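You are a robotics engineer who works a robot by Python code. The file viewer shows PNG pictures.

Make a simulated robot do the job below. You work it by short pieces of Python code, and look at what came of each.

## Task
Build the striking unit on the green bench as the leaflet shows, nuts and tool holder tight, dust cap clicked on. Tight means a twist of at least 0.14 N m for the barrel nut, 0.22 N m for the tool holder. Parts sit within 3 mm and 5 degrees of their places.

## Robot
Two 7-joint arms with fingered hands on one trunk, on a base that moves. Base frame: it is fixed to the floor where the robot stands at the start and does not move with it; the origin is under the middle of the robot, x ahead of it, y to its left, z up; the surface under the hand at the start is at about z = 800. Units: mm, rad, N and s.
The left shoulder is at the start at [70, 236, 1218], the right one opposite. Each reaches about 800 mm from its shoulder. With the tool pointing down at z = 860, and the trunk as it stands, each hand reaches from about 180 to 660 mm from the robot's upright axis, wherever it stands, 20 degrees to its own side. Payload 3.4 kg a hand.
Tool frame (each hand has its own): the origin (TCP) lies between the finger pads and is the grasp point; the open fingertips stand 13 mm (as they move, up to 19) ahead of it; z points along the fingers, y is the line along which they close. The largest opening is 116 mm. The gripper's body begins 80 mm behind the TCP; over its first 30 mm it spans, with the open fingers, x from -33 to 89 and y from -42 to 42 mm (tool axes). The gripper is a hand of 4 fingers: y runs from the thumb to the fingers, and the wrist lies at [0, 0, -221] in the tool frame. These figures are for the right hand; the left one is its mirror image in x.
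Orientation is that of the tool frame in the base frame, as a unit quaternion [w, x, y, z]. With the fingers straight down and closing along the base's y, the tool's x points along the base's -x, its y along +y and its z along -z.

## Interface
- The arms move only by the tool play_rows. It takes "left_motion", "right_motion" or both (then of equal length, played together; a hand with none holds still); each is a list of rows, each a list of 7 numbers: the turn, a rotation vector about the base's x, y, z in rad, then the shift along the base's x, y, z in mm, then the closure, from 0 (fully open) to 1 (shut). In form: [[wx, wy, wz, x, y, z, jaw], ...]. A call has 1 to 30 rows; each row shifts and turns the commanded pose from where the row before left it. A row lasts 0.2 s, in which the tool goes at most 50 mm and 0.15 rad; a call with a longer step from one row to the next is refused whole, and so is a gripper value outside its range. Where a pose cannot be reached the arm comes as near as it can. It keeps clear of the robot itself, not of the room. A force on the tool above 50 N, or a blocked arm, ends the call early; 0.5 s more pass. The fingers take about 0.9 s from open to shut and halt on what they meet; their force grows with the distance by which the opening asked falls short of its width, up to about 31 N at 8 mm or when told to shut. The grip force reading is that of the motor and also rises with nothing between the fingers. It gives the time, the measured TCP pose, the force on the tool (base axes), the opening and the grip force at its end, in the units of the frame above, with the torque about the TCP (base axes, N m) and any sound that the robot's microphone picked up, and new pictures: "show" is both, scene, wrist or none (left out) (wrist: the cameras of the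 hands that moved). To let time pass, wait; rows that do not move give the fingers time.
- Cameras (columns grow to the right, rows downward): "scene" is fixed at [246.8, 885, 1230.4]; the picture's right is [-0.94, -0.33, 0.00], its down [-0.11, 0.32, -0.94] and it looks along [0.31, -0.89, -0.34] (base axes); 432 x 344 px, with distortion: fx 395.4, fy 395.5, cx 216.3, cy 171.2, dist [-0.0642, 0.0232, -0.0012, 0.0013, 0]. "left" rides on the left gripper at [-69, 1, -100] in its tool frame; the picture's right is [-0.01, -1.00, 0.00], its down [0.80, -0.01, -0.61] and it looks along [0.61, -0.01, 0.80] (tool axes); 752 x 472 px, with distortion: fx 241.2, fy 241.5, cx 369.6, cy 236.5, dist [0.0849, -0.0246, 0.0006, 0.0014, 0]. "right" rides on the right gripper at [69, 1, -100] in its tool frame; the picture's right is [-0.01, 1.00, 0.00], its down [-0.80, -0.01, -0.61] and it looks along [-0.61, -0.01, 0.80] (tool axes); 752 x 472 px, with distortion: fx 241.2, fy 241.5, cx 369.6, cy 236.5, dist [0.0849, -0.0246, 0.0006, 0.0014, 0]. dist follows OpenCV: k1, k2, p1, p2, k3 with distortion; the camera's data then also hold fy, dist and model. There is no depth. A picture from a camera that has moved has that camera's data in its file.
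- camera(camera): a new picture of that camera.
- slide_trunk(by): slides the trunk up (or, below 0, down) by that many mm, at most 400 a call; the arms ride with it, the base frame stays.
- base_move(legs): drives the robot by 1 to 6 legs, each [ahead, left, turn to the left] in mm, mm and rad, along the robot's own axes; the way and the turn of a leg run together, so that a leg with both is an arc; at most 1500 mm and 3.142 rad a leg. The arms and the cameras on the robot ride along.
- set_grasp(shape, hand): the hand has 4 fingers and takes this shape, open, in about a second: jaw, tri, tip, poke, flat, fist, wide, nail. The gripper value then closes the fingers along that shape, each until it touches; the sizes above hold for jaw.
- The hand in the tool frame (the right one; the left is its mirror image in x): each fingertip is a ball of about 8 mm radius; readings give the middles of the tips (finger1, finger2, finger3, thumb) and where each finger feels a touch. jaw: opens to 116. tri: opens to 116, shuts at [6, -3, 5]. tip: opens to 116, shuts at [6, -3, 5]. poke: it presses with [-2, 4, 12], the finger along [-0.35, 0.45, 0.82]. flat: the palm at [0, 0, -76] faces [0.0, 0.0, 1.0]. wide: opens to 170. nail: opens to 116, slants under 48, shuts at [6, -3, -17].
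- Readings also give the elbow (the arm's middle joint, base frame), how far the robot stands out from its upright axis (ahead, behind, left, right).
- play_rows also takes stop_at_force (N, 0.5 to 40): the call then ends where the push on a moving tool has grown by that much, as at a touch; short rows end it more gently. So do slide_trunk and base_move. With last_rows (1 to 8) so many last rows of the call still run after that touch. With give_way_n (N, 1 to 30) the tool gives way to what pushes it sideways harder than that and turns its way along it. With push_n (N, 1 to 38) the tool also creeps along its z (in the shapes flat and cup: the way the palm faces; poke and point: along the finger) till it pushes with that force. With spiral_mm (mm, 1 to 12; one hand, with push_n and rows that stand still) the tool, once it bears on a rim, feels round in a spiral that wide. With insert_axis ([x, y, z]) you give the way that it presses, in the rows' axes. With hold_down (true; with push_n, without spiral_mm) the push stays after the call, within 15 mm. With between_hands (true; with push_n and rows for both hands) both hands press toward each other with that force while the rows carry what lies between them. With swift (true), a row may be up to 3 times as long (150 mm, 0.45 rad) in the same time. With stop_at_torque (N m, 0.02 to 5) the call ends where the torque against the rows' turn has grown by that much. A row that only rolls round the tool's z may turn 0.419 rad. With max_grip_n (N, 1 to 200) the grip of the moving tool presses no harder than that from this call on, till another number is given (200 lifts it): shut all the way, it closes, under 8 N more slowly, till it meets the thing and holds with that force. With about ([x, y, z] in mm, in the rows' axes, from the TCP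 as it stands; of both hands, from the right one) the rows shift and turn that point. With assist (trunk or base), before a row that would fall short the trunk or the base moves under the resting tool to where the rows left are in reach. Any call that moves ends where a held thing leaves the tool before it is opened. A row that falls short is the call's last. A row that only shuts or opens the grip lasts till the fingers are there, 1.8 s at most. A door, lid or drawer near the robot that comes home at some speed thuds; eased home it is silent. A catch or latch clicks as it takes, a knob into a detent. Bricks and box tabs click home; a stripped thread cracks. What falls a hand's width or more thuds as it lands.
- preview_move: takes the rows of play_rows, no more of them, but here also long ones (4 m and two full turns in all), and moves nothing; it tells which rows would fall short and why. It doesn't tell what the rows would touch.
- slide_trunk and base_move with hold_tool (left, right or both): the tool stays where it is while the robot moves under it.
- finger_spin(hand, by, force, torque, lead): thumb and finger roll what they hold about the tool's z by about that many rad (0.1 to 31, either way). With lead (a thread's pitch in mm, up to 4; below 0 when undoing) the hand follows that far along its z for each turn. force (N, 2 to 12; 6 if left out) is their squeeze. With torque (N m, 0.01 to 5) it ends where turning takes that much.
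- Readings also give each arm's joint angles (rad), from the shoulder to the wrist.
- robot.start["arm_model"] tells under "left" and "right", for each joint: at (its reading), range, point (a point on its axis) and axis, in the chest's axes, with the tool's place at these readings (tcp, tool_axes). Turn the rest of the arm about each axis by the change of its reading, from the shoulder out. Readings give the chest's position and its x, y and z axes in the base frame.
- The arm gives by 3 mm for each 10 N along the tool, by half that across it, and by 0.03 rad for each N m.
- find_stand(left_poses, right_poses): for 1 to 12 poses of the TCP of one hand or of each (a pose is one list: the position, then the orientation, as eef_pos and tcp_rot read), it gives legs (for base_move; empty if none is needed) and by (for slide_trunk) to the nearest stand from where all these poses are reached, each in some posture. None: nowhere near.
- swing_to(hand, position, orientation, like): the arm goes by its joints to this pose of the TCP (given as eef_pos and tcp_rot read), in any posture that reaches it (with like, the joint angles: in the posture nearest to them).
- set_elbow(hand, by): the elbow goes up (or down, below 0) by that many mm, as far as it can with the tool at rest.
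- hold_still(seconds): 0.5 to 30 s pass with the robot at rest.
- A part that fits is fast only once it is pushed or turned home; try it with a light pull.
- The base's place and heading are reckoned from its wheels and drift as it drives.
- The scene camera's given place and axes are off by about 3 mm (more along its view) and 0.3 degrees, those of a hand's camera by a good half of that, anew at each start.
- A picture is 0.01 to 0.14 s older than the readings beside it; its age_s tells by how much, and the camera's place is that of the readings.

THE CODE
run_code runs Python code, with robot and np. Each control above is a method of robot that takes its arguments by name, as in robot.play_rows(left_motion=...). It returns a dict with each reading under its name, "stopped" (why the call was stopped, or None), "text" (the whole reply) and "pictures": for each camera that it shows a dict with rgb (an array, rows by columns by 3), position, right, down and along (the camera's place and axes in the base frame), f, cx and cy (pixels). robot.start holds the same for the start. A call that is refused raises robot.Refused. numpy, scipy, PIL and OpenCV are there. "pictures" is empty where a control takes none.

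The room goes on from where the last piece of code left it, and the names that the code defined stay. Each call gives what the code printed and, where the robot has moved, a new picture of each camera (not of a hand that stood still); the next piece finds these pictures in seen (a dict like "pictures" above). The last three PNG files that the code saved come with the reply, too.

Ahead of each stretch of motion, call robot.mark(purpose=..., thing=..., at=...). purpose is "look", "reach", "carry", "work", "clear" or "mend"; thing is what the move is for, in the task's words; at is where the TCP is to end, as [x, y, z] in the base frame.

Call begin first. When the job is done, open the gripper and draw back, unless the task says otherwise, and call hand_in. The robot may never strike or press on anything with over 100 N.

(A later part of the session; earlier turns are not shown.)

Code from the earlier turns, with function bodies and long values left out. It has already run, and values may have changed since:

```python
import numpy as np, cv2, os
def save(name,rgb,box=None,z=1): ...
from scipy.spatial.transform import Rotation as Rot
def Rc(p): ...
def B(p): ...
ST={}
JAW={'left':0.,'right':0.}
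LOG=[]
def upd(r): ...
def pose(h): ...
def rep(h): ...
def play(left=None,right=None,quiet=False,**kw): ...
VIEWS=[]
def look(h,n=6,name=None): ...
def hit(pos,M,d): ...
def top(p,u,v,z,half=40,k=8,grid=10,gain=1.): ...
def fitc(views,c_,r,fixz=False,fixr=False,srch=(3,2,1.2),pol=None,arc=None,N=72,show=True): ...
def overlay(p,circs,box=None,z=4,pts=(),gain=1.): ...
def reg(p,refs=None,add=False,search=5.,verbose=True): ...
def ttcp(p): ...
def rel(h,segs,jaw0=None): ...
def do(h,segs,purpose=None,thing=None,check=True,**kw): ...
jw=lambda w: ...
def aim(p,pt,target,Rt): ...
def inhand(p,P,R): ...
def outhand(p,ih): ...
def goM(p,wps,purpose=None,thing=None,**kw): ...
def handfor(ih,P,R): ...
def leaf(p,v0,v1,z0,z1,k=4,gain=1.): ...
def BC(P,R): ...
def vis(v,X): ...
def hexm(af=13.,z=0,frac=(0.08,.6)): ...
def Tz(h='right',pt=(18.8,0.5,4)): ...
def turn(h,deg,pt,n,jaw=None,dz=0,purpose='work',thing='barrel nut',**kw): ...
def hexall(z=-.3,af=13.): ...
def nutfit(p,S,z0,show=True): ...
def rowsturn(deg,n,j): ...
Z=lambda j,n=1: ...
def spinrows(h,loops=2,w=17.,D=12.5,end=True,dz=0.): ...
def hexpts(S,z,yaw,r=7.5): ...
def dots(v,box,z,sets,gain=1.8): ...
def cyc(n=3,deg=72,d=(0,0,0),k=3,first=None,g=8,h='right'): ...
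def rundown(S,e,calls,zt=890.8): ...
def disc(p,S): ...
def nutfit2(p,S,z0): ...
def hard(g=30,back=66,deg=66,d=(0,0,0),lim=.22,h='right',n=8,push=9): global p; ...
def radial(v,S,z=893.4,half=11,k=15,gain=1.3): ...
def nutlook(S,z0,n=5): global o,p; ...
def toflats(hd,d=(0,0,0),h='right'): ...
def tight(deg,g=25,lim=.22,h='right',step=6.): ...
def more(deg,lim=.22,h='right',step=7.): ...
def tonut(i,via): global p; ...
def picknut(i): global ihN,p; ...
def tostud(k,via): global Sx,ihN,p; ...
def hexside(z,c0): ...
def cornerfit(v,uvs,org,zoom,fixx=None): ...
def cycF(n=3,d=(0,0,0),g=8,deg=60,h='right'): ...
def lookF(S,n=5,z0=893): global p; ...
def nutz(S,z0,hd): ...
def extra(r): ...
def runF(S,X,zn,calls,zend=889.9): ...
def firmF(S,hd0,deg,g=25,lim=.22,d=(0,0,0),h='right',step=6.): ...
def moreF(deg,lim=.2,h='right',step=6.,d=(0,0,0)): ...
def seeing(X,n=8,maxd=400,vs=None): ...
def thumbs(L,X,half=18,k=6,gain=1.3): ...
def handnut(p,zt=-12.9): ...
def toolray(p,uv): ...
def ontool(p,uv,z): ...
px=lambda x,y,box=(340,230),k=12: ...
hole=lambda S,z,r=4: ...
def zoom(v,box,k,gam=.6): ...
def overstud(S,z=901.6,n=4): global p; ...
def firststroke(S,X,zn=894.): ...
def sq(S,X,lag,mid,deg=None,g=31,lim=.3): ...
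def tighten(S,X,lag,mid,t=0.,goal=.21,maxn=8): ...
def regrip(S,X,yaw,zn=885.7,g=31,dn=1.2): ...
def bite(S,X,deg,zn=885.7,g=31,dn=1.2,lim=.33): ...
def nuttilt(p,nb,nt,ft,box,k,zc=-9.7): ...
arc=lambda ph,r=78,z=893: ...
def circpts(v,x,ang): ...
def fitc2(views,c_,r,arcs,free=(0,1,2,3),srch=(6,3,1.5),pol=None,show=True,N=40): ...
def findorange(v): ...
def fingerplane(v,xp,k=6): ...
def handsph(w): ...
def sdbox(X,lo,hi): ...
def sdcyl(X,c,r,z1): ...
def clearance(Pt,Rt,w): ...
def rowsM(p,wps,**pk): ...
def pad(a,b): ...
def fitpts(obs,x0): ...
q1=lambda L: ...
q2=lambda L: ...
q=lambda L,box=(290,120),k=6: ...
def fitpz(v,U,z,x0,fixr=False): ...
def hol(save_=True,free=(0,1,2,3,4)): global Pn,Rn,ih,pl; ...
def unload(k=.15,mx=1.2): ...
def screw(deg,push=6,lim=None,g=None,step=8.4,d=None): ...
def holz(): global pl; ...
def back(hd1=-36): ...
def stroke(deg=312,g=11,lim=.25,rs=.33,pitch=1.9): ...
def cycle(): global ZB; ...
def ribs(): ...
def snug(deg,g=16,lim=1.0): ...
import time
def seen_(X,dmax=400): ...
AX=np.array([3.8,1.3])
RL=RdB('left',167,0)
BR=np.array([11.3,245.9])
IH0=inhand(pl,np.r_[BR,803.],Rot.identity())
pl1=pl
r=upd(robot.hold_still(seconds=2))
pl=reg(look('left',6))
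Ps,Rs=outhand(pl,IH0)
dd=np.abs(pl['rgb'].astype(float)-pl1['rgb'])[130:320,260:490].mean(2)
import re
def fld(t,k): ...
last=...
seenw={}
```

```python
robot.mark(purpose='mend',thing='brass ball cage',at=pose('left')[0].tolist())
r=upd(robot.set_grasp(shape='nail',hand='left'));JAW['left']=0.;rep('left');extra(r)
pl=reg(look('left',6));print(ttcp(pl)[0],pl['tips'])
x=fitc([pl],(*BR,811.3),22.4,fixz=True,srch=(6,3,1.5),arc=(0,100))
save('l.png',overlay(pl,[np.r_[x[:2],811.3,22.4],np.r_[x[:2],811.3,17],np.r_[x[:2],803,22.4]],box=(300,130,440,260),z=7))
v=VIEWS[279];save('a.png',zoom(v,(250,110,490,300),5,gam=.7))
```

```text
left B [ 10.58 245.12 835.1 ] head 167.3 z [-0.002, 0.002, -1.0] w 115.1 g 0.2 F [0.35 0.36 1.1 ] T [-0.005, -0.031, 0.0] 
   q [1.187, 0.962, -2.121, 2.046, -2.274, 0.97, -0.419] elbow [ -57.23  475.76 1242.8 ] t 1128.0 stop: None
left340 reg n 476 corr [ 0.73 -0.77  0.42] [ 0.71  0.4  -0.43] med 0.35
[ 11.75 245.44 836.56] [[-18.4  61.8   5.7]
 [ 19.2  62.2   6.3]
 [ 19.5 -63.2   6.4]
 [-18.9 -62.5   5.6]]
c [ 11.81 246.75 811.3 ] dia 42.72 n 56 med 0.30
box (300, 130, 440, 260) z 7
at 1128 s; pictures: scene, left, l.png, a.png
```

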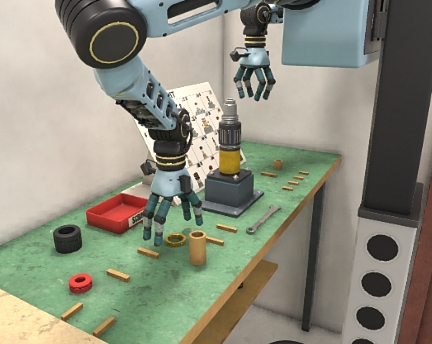

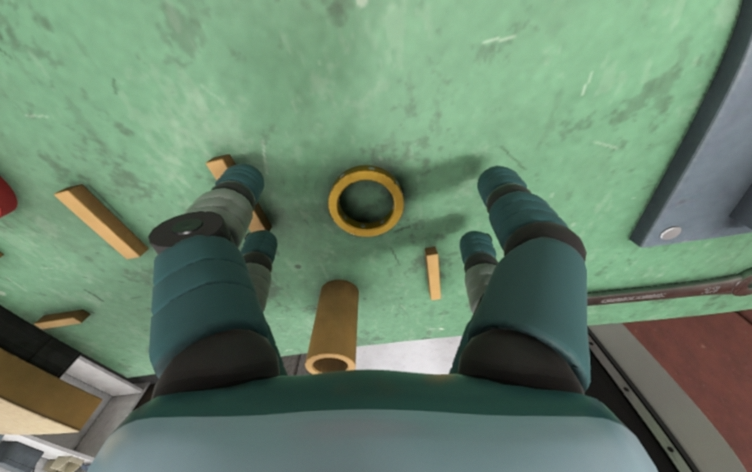

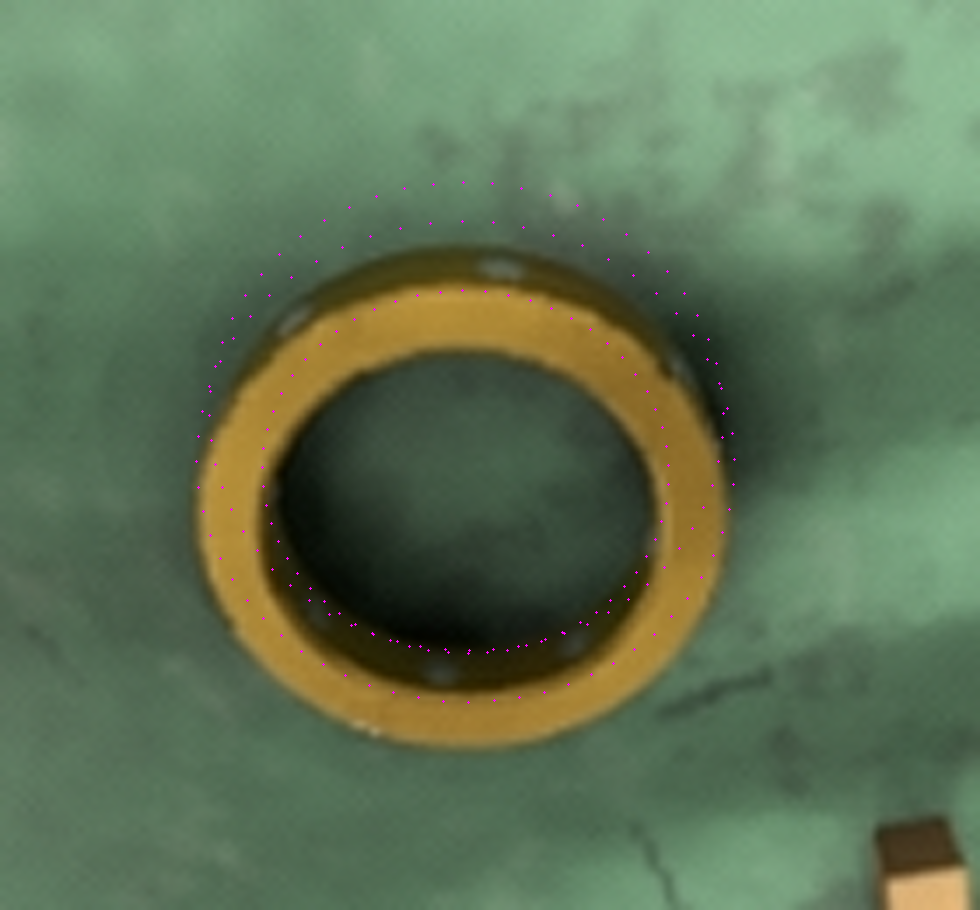

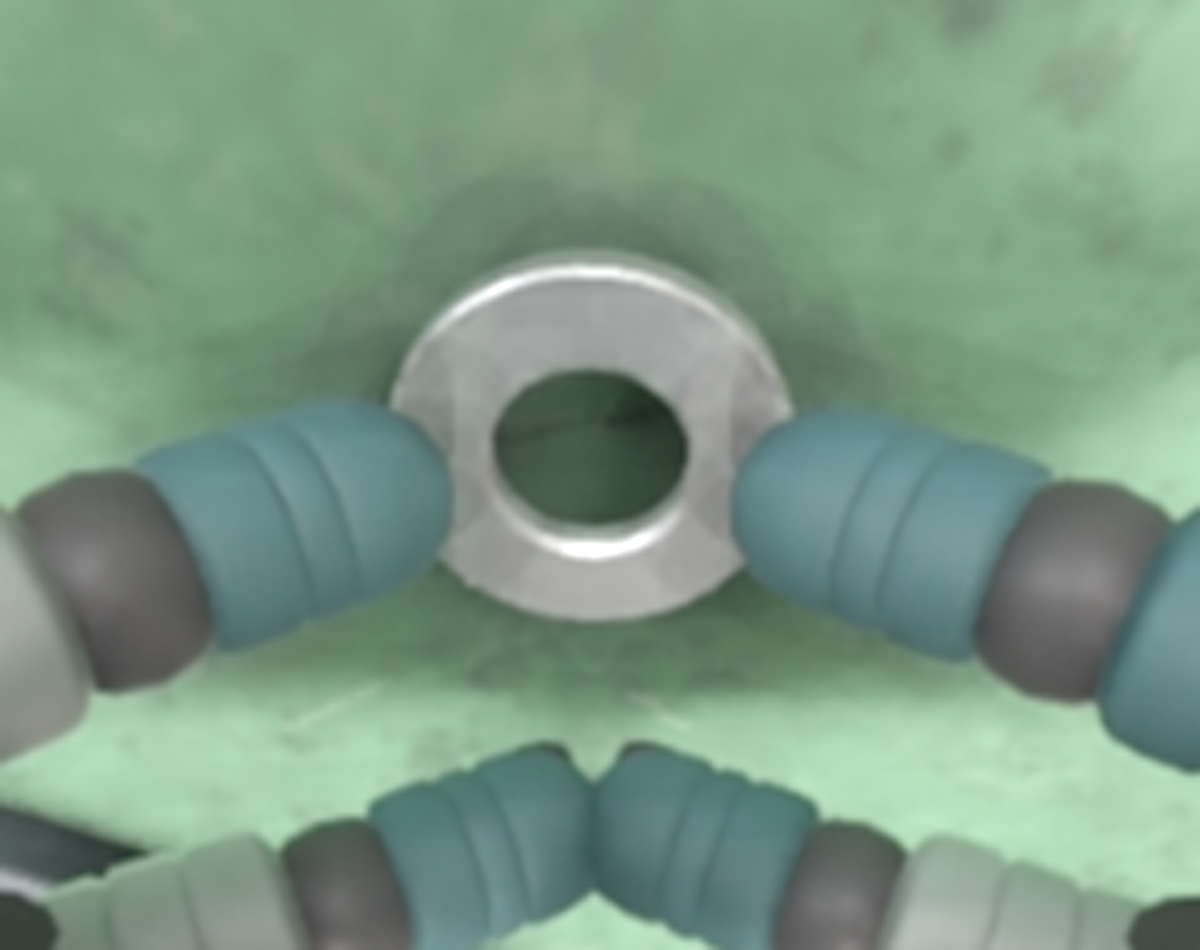

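```python
x=fitc([pl],(6.5,247.8,811.3),22.4,fixz=True,srch=(3,2,1.2));BR=x[:2].copy()
d,w_=aim(pl,np.array([-19.,0,-15]),np.r_[BR,823.],RL);print(d,w_)
r=do('left',[(d*[.7,.7,.15],w_,jw(70),3),(d*[.3,.3,.85],None,jw(47),5)],'mend','brass ball cage',max_grip_n=9)
pl=reg(look('left',6));P,R=ttcp(pl);print(P,pl['tips'])
tp=P+R.apply(pl['tips']);print(tp.round(1),(tp[0]+tp[3])/2,BR)
save('l.png',overlay(pl,[np.r_[BR,811.3,22.4],np.r_[BR,811.3,17]],box=(250,110,490,300),z=5,pts=tp))
```

```text
c [  6.86 248.08 811.3 ] dia 44.94 n 72 med 0.10
[-23.4    6.92 -28.56] [-0. -0. -0.]
left B [-12.07 252.4  807.  ] head 166.7 z [0.0, 0.002, -1.0] w 46.1 g 0.0 F [ 0.26 -0.36 -0.6 ] T [0.008, 0.011, 0.03] 
   q [1.1, 0.955, -2.145, 2.009, -2.382, 0.916, -0.375] elbow [ -63.5   476.98 1227.  ] t 1130.3 stop: None
left341 reg n 358 corr [-0.71 -0.34  0.28] [-0.4  -0.4  -0.48] med 0.26
[-11.71 252.33 807.85] [[-18.9  25.7 -13.9]
 [ 19.4  24.4 -13.9]
 [ 18.9 -24.5 -14.3]
 [-18.5 -24.6 -14.3]]
[[ 12.6 272.9 821.8]
 [-24.9 280.5 821.8]
 [-35.8 232.9 822.1]
 [  0.6 224.1 822.1]] [  6.62 248.5  821.93] [  6.86 248.08]
box (250, 110, 490, 300) z 5
at 1130 s; pictures: scene, left, l.png
```

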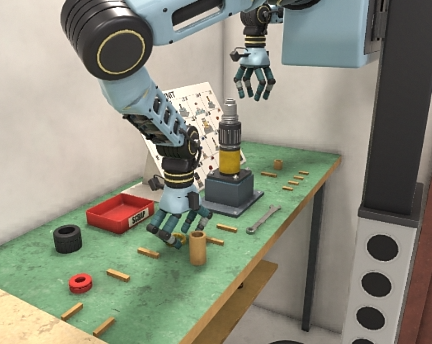

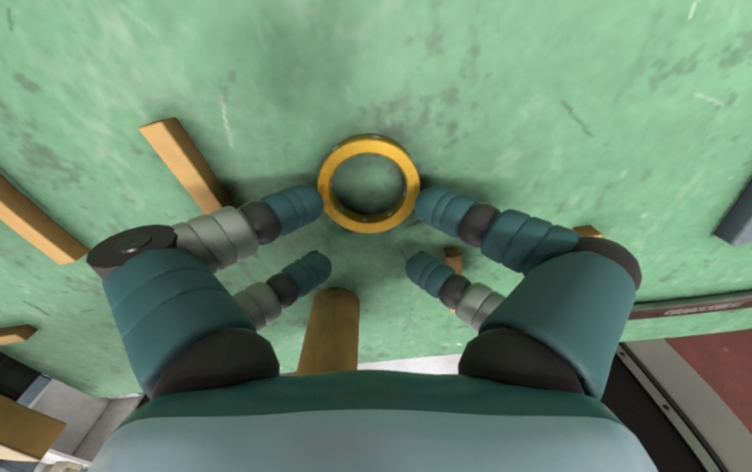

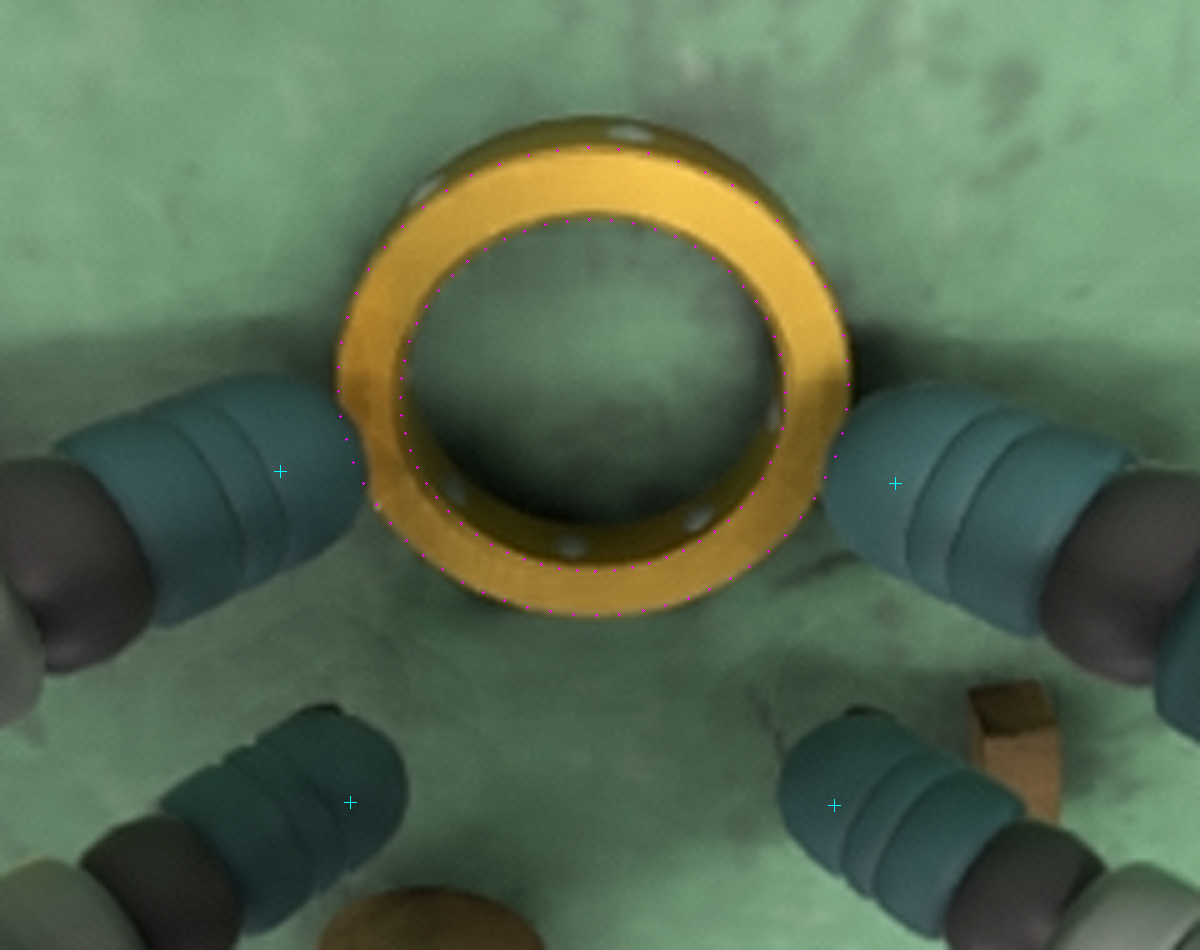

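```python
robot.mark(purpose='reach',thing='brass ball cage',at=(pose('left')[0]+[0,0,-4]).tolist())
r=play(left=[[0,0,0,0,0,-2,JAW['left']]]+Z(JAW['left'],3)+Z(1.,9),push_n=3,max_grip_n=8)
pl=reg(look('left',6));P,R=ttcp(pl);print(P,pl['tips'])
tp=P+R.apply(pl['tips']);print(tp.round(1),(tp[0]+tp[3])/2,BR)
save('l.png',overlay(pl,[np.r_[BR,811.3,22.4],np.r_[BR,811.3,17]],box=(250,110,490,300),z=5,pts=tp))
```

```text
left B [-12.71 251.39 800.1 ] head 166.7 z [0.002, 0.002, -1.0] w 19.7 g 7.7 F [0.81 0.64 3.5 ] T [0.036, -0.035, 0.02] 
   q [1.082, 0.941, -2.143, 1.983, -2.391, 0.906, -0.37] elbow [ -68.44  472.43 1227.3 ] t 1135.4 stop: None
  > left_touch: [[-15.3, 24.0, -9.4], -, -, [-20.5, -20.3, -9.0]]
left342 reg n 333 corr [-0.33 -0.77  1.48] [ 0.19 -0.82 -0.77] med 0.26
[-11.18 252.2  801.15] [[-19.7  25.  -16.9]
 [ 18.7   6.2 -19.2]
 [ 19.2  -6.5 -19.3]
 [-19.4 -21.9 -16.5]]
[[ 13.8 271.9 818.1]
 [-28.  262.5 820.4]
 [-31.4 250.3 820.4]
 [  2.6 226.3 817.6]] [  8.18 249.12 817.86] [  6.86 248.08]
box (250, 110, 490, 300) z 5
at 1135 s; pictures: scene, left, l.png
```

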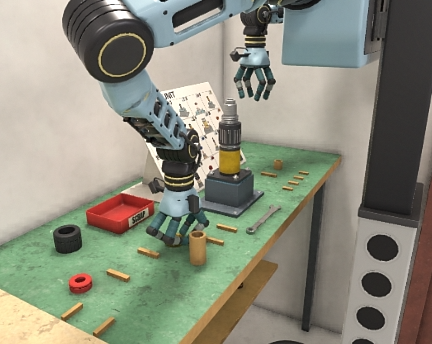

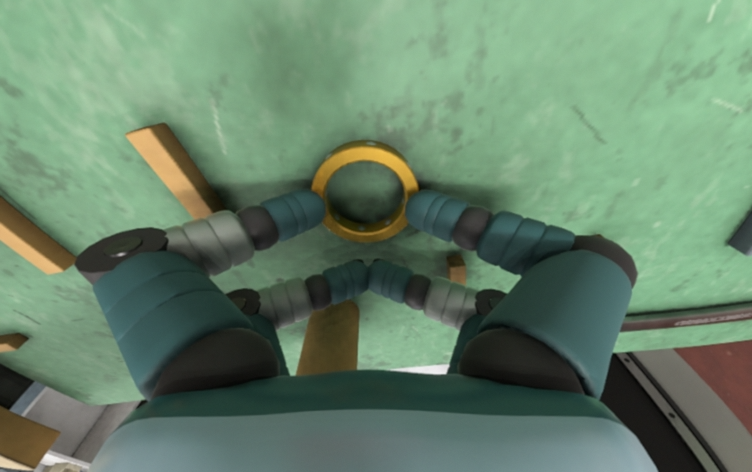

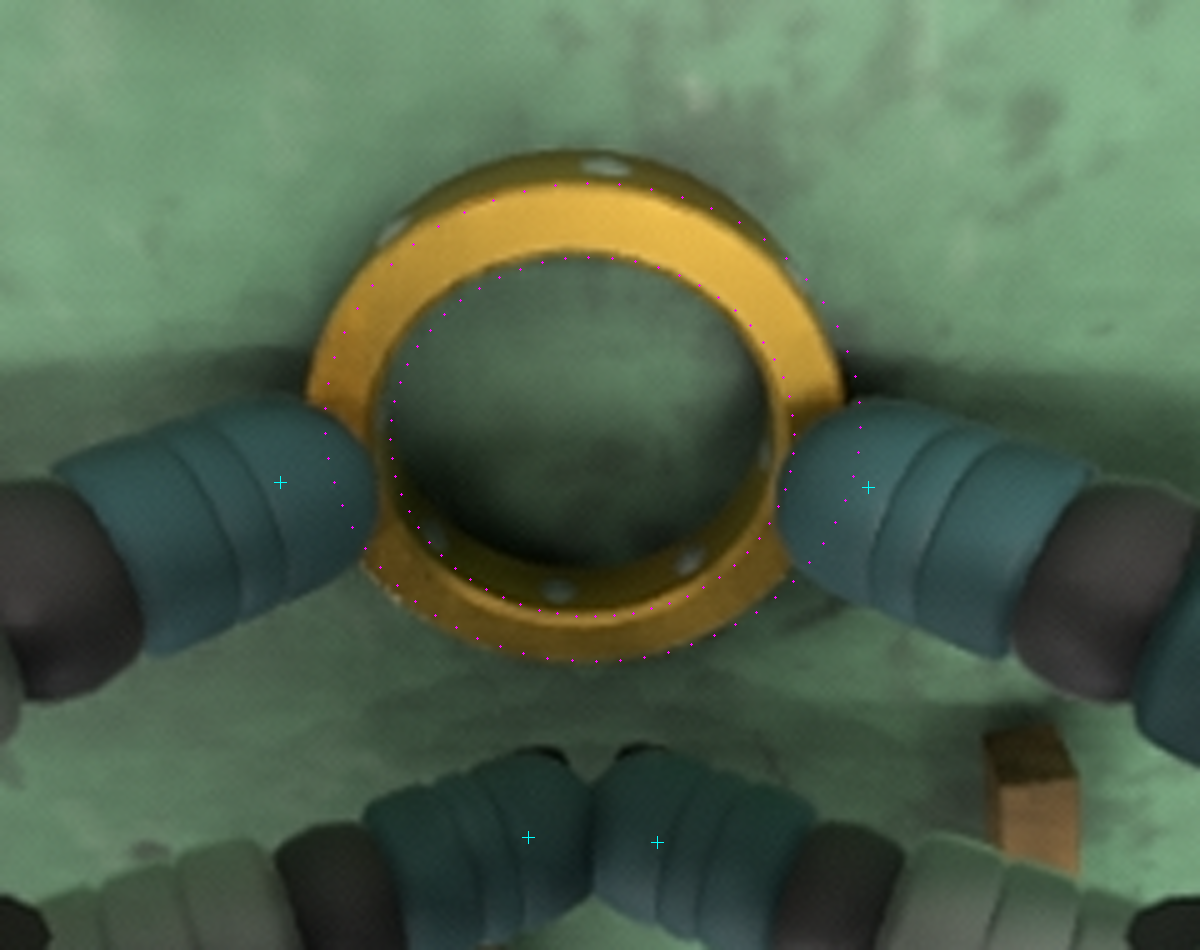

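```python
x=fitc([pl],(7.3,249.3,811.3),22.4,fixz=True,fixr=True,srch=(3,2,1.2),arc=(180,60))
IH0=inhand(pl,np.r_[x[:2],803.],Rot.identity());print(IH0[0]);p_brg=pl
r=do('left',[((0,0,16),None,None,3),((0,0,0),None,None,3)],'carry','brass ball cage')
pl1=look('left',2);time.sleep(1.0)
pl=reg(look('left',6));print(ttcp(pl)[0],pl['tips'],ST['left_touch'] if 'left_touch' in ST else None)
Ps,Rs=outhand(pl,IH0);print(Ps)
save('l.png',overlay(pl,[np.r_[Ps+[0,0,8.3],22.4],np.r_[Ps+[0,0,8.3],17],np.r_[Ps,22.4]],box=(250,110,490,300),z=5))
```

```text
c [  7.18 249.68 811.3 ] dia 44.80 n 72 med 0.21
[-18.45   1.81  -1.84]
left B [-11.8  252.65 815.3 ] head 166.7 z [0.0, 0.002, -1.0] w 19.7 g 8.6 F [ 0.05  0.31 -0.1 ] T [-0.018, 0.048, -0.01] 
   q [1.112, 0.974, -2.136, 2.037, -2.372, 0.937, -0.386] elbow [ -68.16  482.   1235.2 ] t 1136.7 stop: None
  > left_touch: [[-15.0, 24.0, -8.0], -, -, [-21.4, -20.1, -9.6]]
left344 reg n 343 corr [ 0.9  -0.35 -0.4 ] [ 0.04 -1.28  0.37] med 0.28
[-10.75 252.2  816.19] [[-19.7  25.  -16.9]
 [ 18.7   6.2 -19.2]
 [ 19.2  -6.5 -19.3]
 [-19.4 -21.9 -16.5]] [[-15.0, 24.0, -8.0], None, None, [-21.4, -20.1, -9.6]]
[  7.62 249.67 818.01]
box (250, 110, 490, 300) z 5
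at 1137 s; pictures: scene, left, l.png
```

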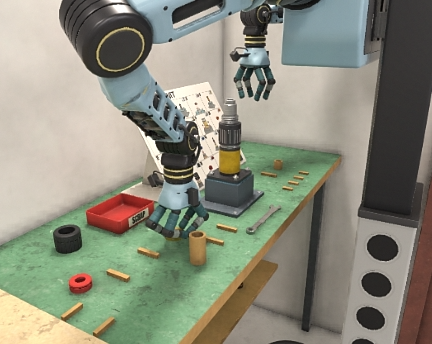

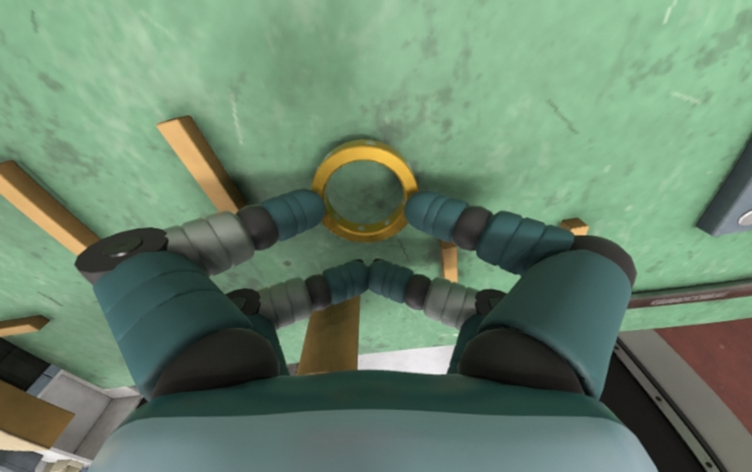

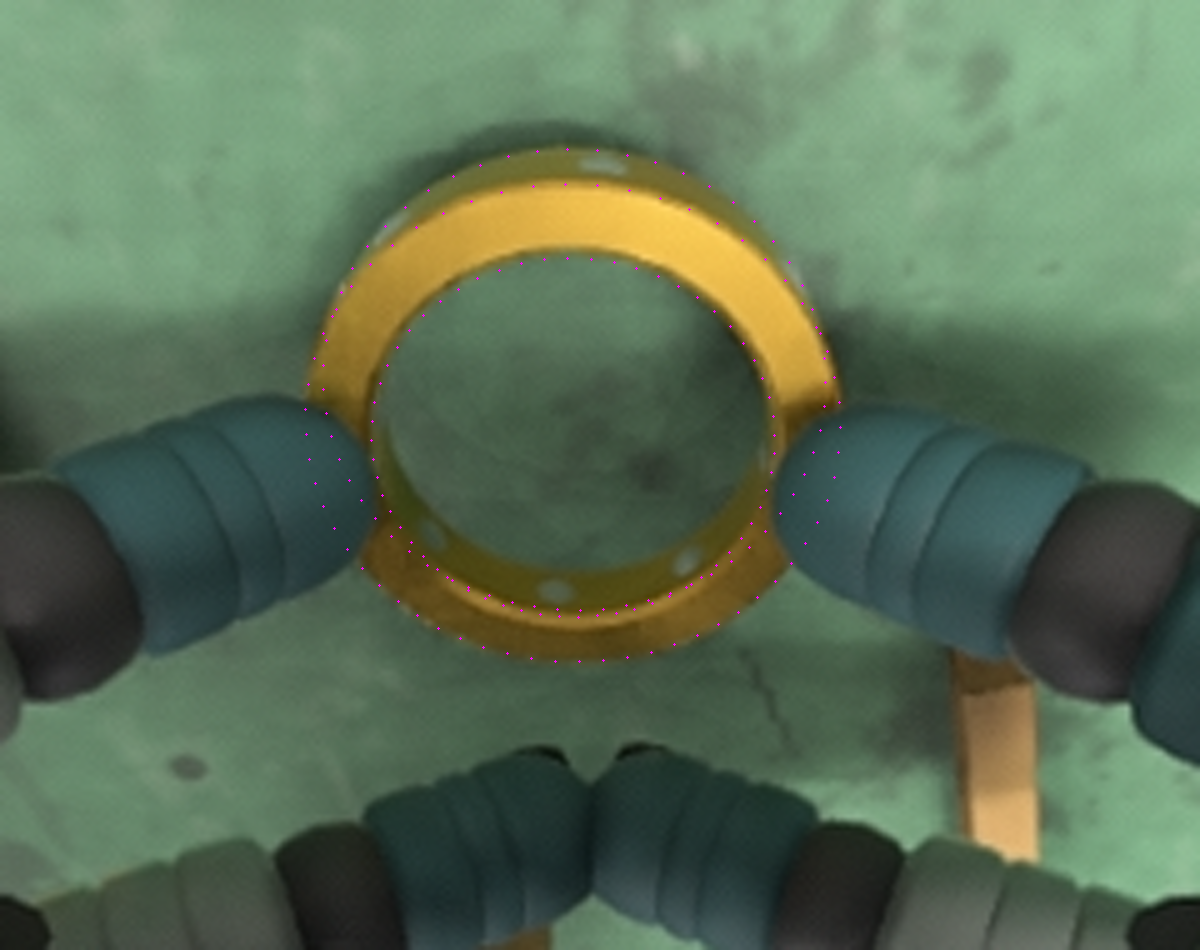

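```python
def ringfit(v,ih,R0=22.4,Ri=16.9,H=8.3):
    Ps,Rs=outhand(v,ih)
    x=fitc([v],Ps+[0,0,H],R0,fixr=True,srch=(2,1.5,1.2),show=False)
    Pt,Rt=ttcp(v);return Rt.inv().apply(x[:3]-Pt)
a=ringfit(pl,IH0);plA=pl
r=upd(robot.hold_still(seconds=2));rep('left');extra(r)
pl=reg(look('left',6));b=ringfit(pl,IH0);print(a,b,pl['tips'])
dd=np.abs(pl['rgb'].astype(float)-plA['rgb'])[110:300,250:490].mean(2);save('a.png',np.clip(dd*8,0,255),z=4)
```

```text
left B [-11.82 252.75 815.2 ] head 166.7 z [0.0, 0.002, -1.0] w 19.7 g 8.2 F [ 0.39  0.06 -0.4 ] T [-0.062, 0.01, -0.02] 
   q [1.112, 0.974, -2.136, 2.037, -2.372, 0.937, -0.386] elbow [ -68.16  482.   1235.2 ] t 1138.7 stop: None
  > left_touch: [[-16.0, 24.0, -7.5], -, -, [-20.6, -19.6, -9.6]]
left345 reg n 341 corr [ 0.88 -0.35 -0.37] [ 0.07 -1.39  0.3 ] med 0.27
[-18.47   1.83 -10.15] [-18.53   1.9  -10.29] [[-19.7  25.  -16.9]
 [ 18.7   6.2 -19.2]
 [ 19.2  -6.5 -19.3]
 [-19.4 -21.9 -16.5]]
at 1139 s; pictures: scene, a.png
```

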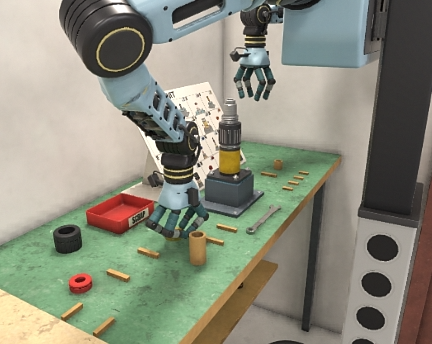

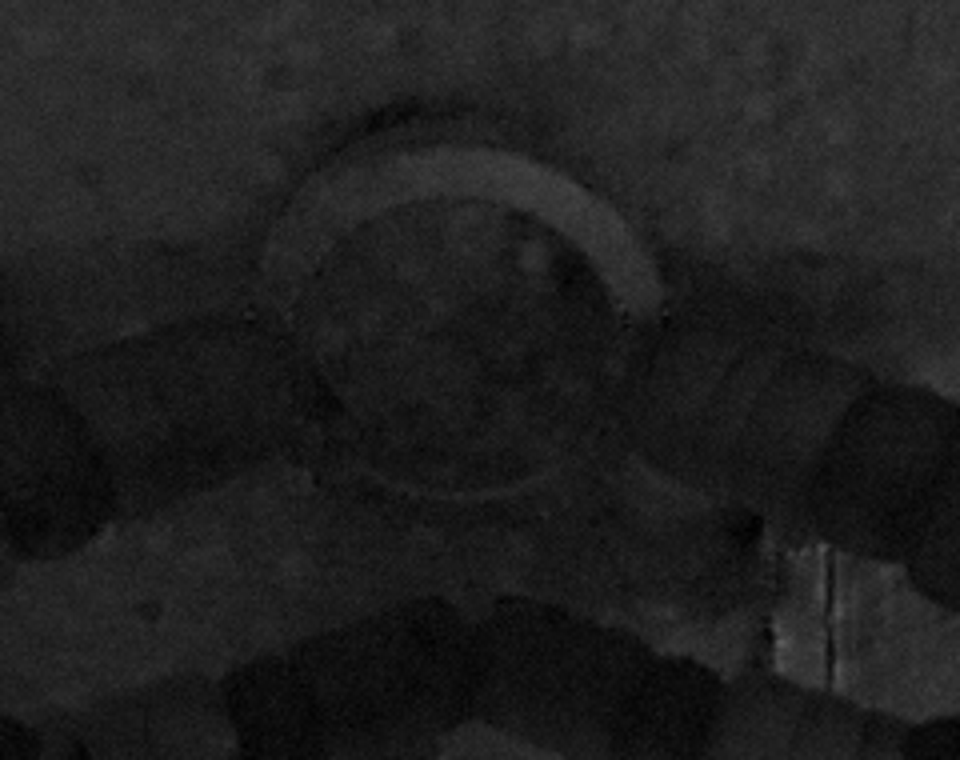

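```python
IH=(np.array([-18.5,1.85,-1.9]),IH0[1])
Pt,Rt=handfor(IH,np.r_[AX,1082.],Rot.identity());print(Pt)
P0=ttcp(pl)[0]
r=goM(pl,[(P0+[3,-2,50],RL),((16,200,975),RL),((14,120,1072),RL),((-4,50,1084),RL),(Pt,Rt)],'carry','brass ball cage',pk=dict(step=24))
pl=reg(look('left',6));print(ttcp(pl)[0],pl['tips'])
Ps,Rs=outhand(pl,IH);print(Ps,Rs.as_rotvec(),ringfit(pl,IH))
save('l.png',overlay(pl,[np.r_[Ps+[0,0,8.3],22.4],np.r_[Ps,17],np.r_[AX,1073.5,12],np.r_[AX,1063,16],np.r_[AX,1015.7,27.8]],box=(270,80,470,280),z=5))
```

```text
[ -14.62    3.79 1080.09]
left B [ 11.31 200.46 968.7 ] head 167.2 z [-0.0, -0.006, -1.0] w 10.4 g 7.9 F [ 0.43  0.47 -0.2 ] T [0.01, 0.002, -0.04] 
   q [1.389, 1.019, -1.929, 2.375, -2.023, 1.29, -0.36] elbow [ -53.81  484.11 1289.1 ] t 1141.0 stop: stopped in row 10 (left hand): the held thing left the tool; the commanded pose is now the measured one
  > heard: thud
  > stopped in row 10 (left hand): the held thing left the tool; the commanded pose is now the measured one
left346 reg n 931 corr [ 0.81 -0.2   0.32] [-0.35 -1.4   0.25] med 0.27
[ 12.01 201.68 969.55] [[-18.1  15.8 -20.8]
 [ 19.1   4.3 -18. ]
 [ 18.4  -6.3 -17.5]
 [-18.6 -13.6 -20.3]]
[ 30.45 199.36 971.49] [-0.01  0.    0.01] [-19.06   2.36 -10.24]
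box (270, 80, 470, 280) z 5
at 1141 s; pictures: scene, left, l.png
```

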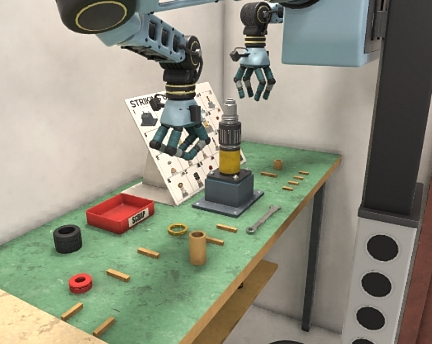

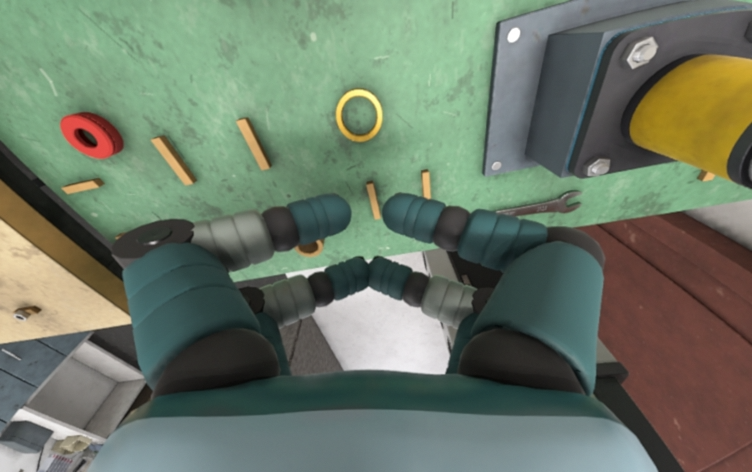

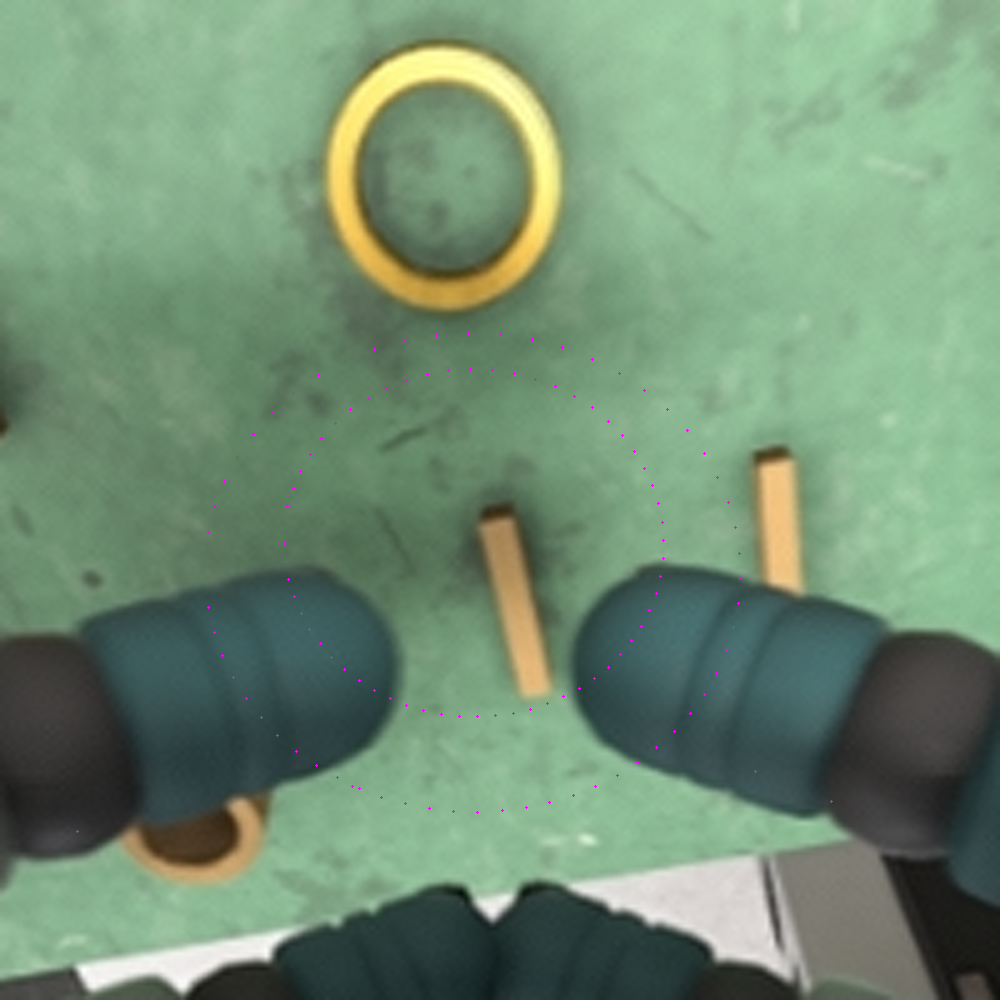

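```python
pl=reg(look('left',6));print(pl['tips'],ST['left_width'])
C=B(hit(pl['position'],Rc(pl),rays(pl,np.array([[359.,115.]])))[0]) if 'rays' in globals() else None
print(C)
save('a.png',top(pl,30,265,811.3,half=90,k=6,grid=10))
save('b.png',np.hstack([top(v,25,318,812,half=40,k=8,grid=10) for v in (pl,p_brg)]))
```

```text
left347 reg n 910 corr [-0.29 -0.01  0.24] [ 1.31  0.31 -1.08] med 0.26
[[-18.1  15.8 -20.8]
 [ 19.1   4.3 -18. ]
 [ 18.4  -6.3 -17.5]
 [-18.6 -13.6 -20.3]] 10.4
None
at 1141 s; pictures: a.png, b.png
```

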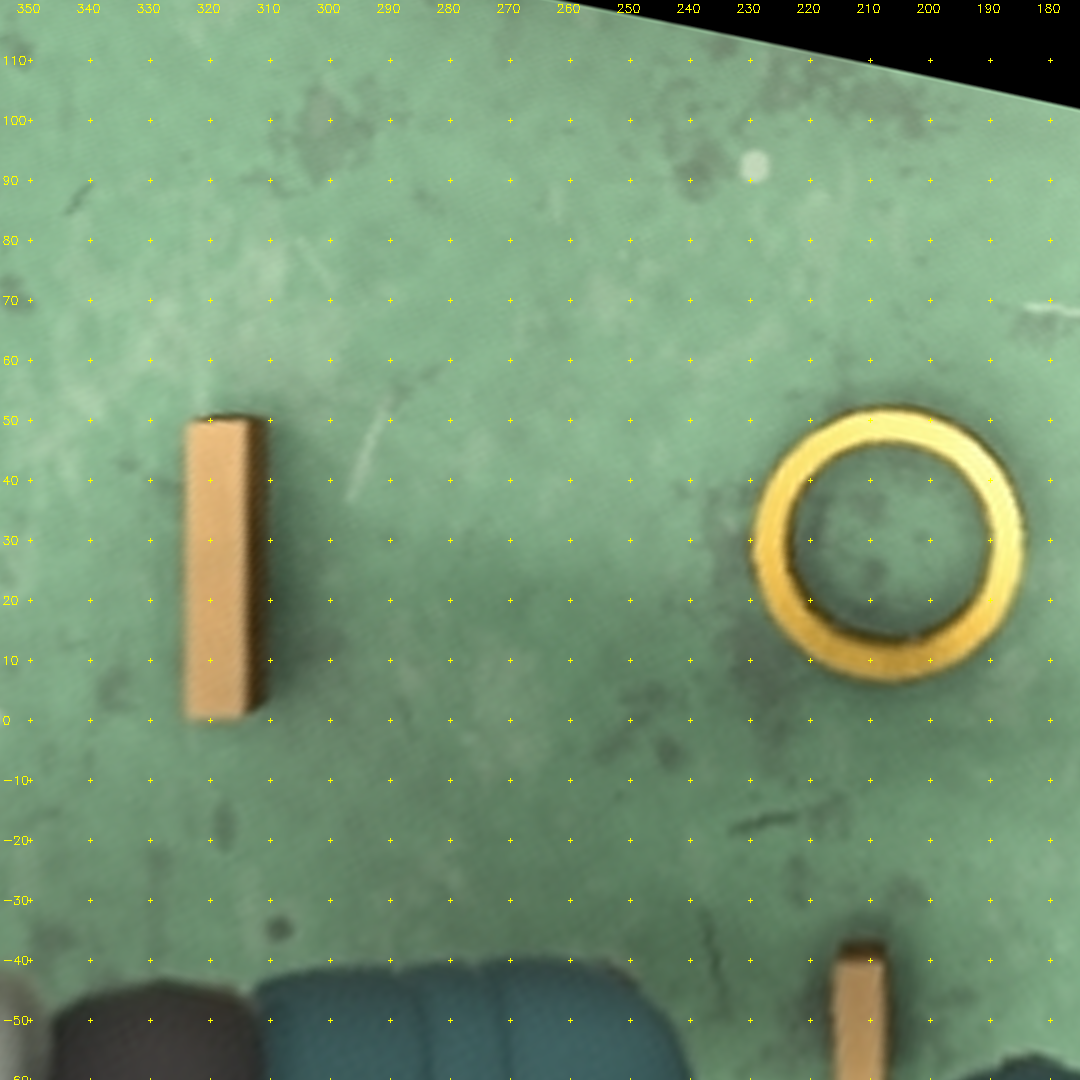

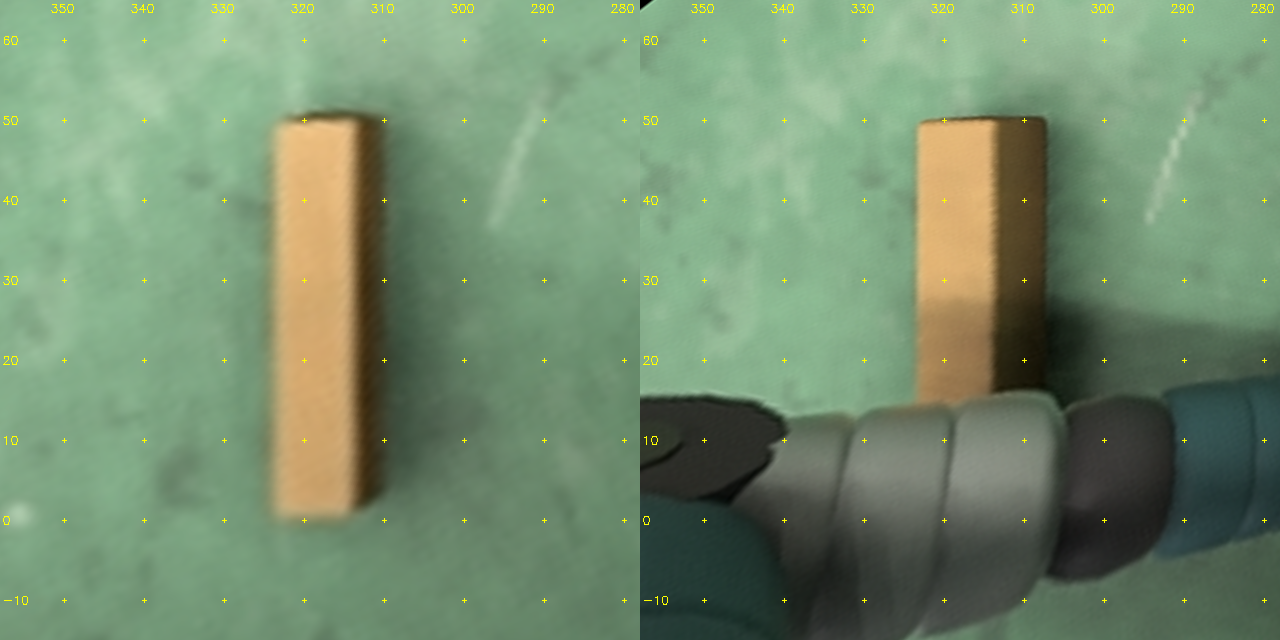

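```python
x=fitc([pl],(29.5,207,811.3),22.4,fixz=True,srch=(3,2,1.2));BR=x[:2].copy()
d,w_=aim(pl,np.array([-19.,0.5,-14]),np.r_[BR,823.],RL);print(d,w_)
JAW['left']=jw(20)
r=do('left',[(d*[1,1,.8],w_,jw(44),5),(d*[0,0,.2],None,None,3)],'mend','brass ball cage',max_grip_n=9)
pl=reg(look('left',6));P,R=ttcp(pl);print(P,pl['tips'])
x=fitc([pl],(*BR,811.3),22.4,fixz=True,srch=(3,2,1.2),arc=(180,60))
tp=P+R.apply(pl['tips']);print(tp.round(1),(tp[0]+tp[3])/2,BR)
save('l.png',overlay(pl,[np.r_[BR,811.3,22.4],np.r_[BR,811.3,17]],box=(250,110,490,300),z=5,pts=tp))
```

```text
c [ 29.13 206.89 811.3 ] dia 44.60 n 72 med 0.09
[  -1.67    8.85 -159.96] [ 0.01  0.   -0.  ]
left B [  9.04 210.73 807.8 ] head 167.0 z [0.004, 0.002, -1.0] w 42.8 g 0.0 F [ 0.92 -0.05 -0.2 ] T [-0.015, 0.028, 0.02] 
   q [1.073, 0.817, -2.065, 1.939, -2.328, 0.979, -0.34] elbow [ -42.1   447.91 1214.8 ] t 1143.6 stop: None
left348 reg n 467 corr [ 0.92  0.1  -0.12] [ 1.02 -1.34 -0.97] med 0.23
[ 10.58 210.81 810.26] [[-19.6  26.5 -15.3]
 [ 18.8  27.2 -15.4]
 [ 19.3 -27.1 -14.6]
 [-18.2 -27.  -15.1]]
c [ 28.95 207.02 811.3 ] dia 44.92 n 71 med 0.20
[[ 35.5 232.2 825.7]
 [ -1.7 241.5 825.6]
 [-14.4 188.7 824.7]
 [ 22.2 180.4 825.4]] [ 28.87 206.31 825.54] [ 29.13 206.89]
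box (250, 110, 490, 300) z 5
at 1144 s; pictures: scene, left, l.png
```

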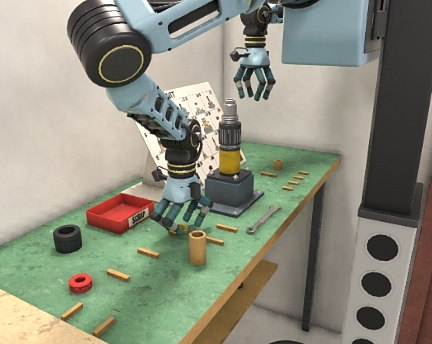

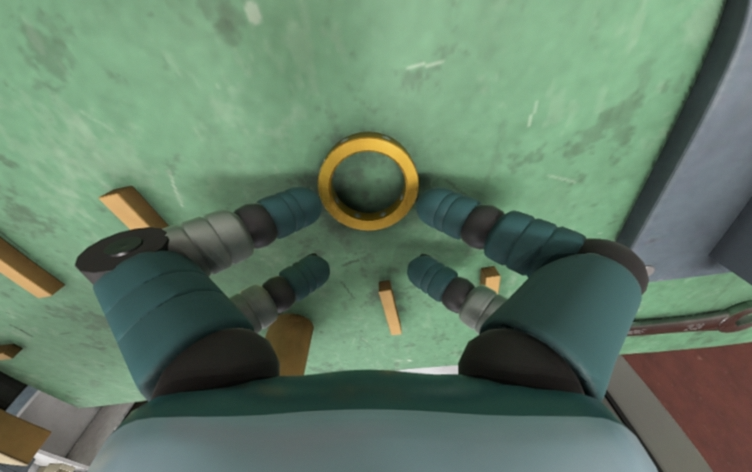

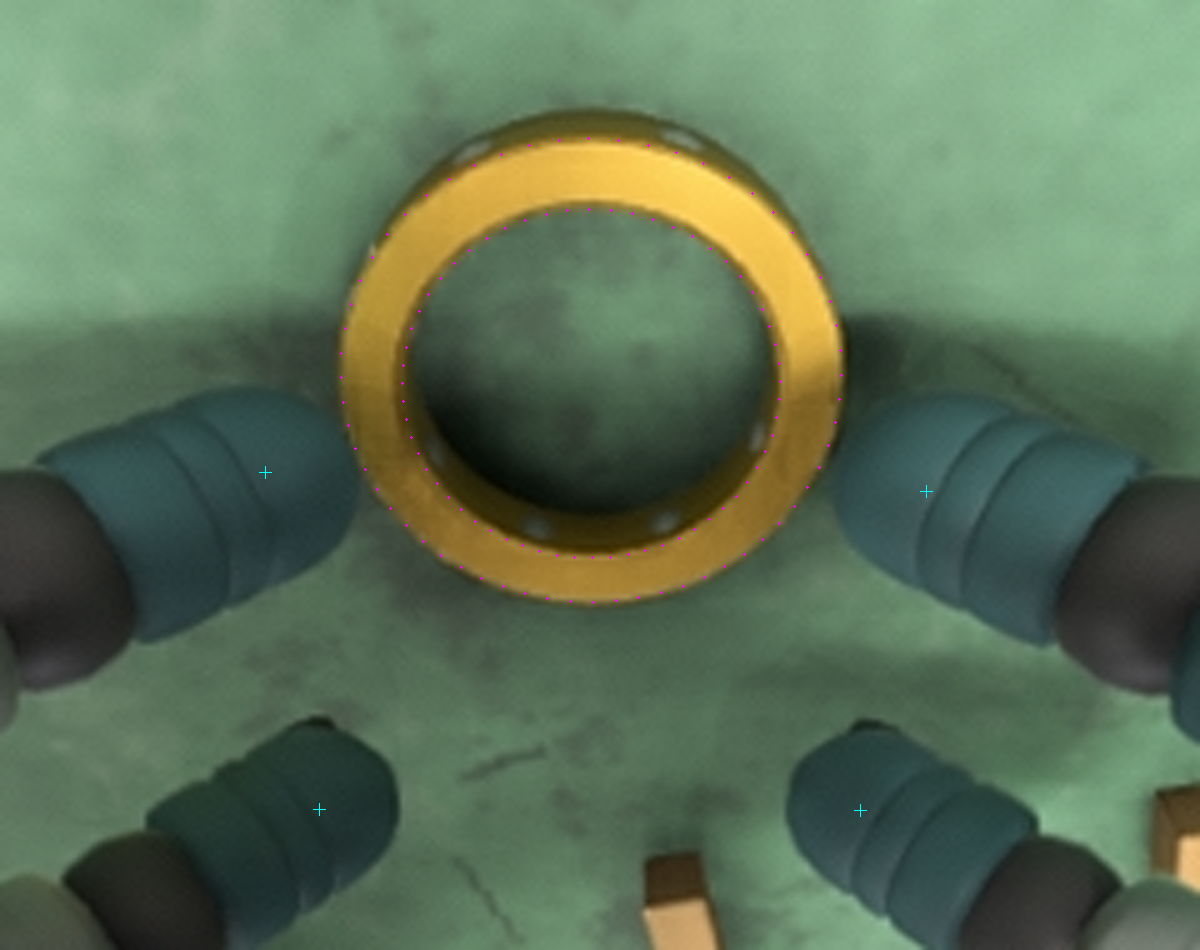

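```python
robot.mark(purpose='mend',thing='brass ball cage',at=(pose('left')[0]+[0,0,-8]).tolist())
r=play(left=rel('left',[((0,.5,-6),None,None,2)])+Z(JAW['left'],2)+Z(1.,7),push_n=3.5,max_grip_n=8)
pl=reg(look('left',6));P,R=ttcp(pl);print(P,pl['tips'])
tp=P+R.apply(pl['tips']);print(tp.round(1),(tp[0]+tp[3])/2,BR)
x=fitc([pl],(*BR,811.3),22.4,fixz=True,fixr=True,srch=(4,2,1.2),arc=(180,60))
IH0=inhand(pl,np.r_[x[:2],803.],Rot.identity());print(IH0[0])
save('l.png',overlay(pl,[np.r_[x[:2],811.3,22.4],np.r_[x[:2],811.3,17]],box=(250,110,490,300),z=5,pts=tp))
```

```text
left B [  9.5  211.01 798.4 ] head 167.0 z [0.01, 0.002, -1.0] w 20.3 g 8.4 F [0.56 0.9  5.  ] T [-0.018, -0.074, -0.03] 
   q [1.049, 0.799, -2.066, 1.902, -2.344, 0.958, -0.339] elbow [ -41.3   444.19 1211.9 ] t 1147.1 stop: None
  > left_touch: [[-15.8, 22.6, -10.4], -, -, [-20.4, -22.6, -9.7]]
left349 reg n 368 corr [ 0.39  0.69 -0.02] [-0.1  -0.96 -1.51] med 0.24
[ 10.62 211.17 799.67] [[-19.4  24.3 -17.4]
 [ 19.7   6.3 -18.1]
 [ 19.6  -6.  -17.6]
 [-19.2 -23.7 -17.7]]
[[ 34.8 230.5 817.3]
 [ -7.3 221.7 817.6]
 [-10.  209.7 817.1]
 [ 23.9 183.8 817.5]] [ 29.33 207.12 817.39] [ 29.13 206.89]
c [ 29.16 207.04 811.3 ] dia 44.80 n 72 med 0.18
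[-19.03   0.13  -3.16]
box (250, 110, 490, 300) z 5
at 1147 s; pictures: scene, left, l.png
```

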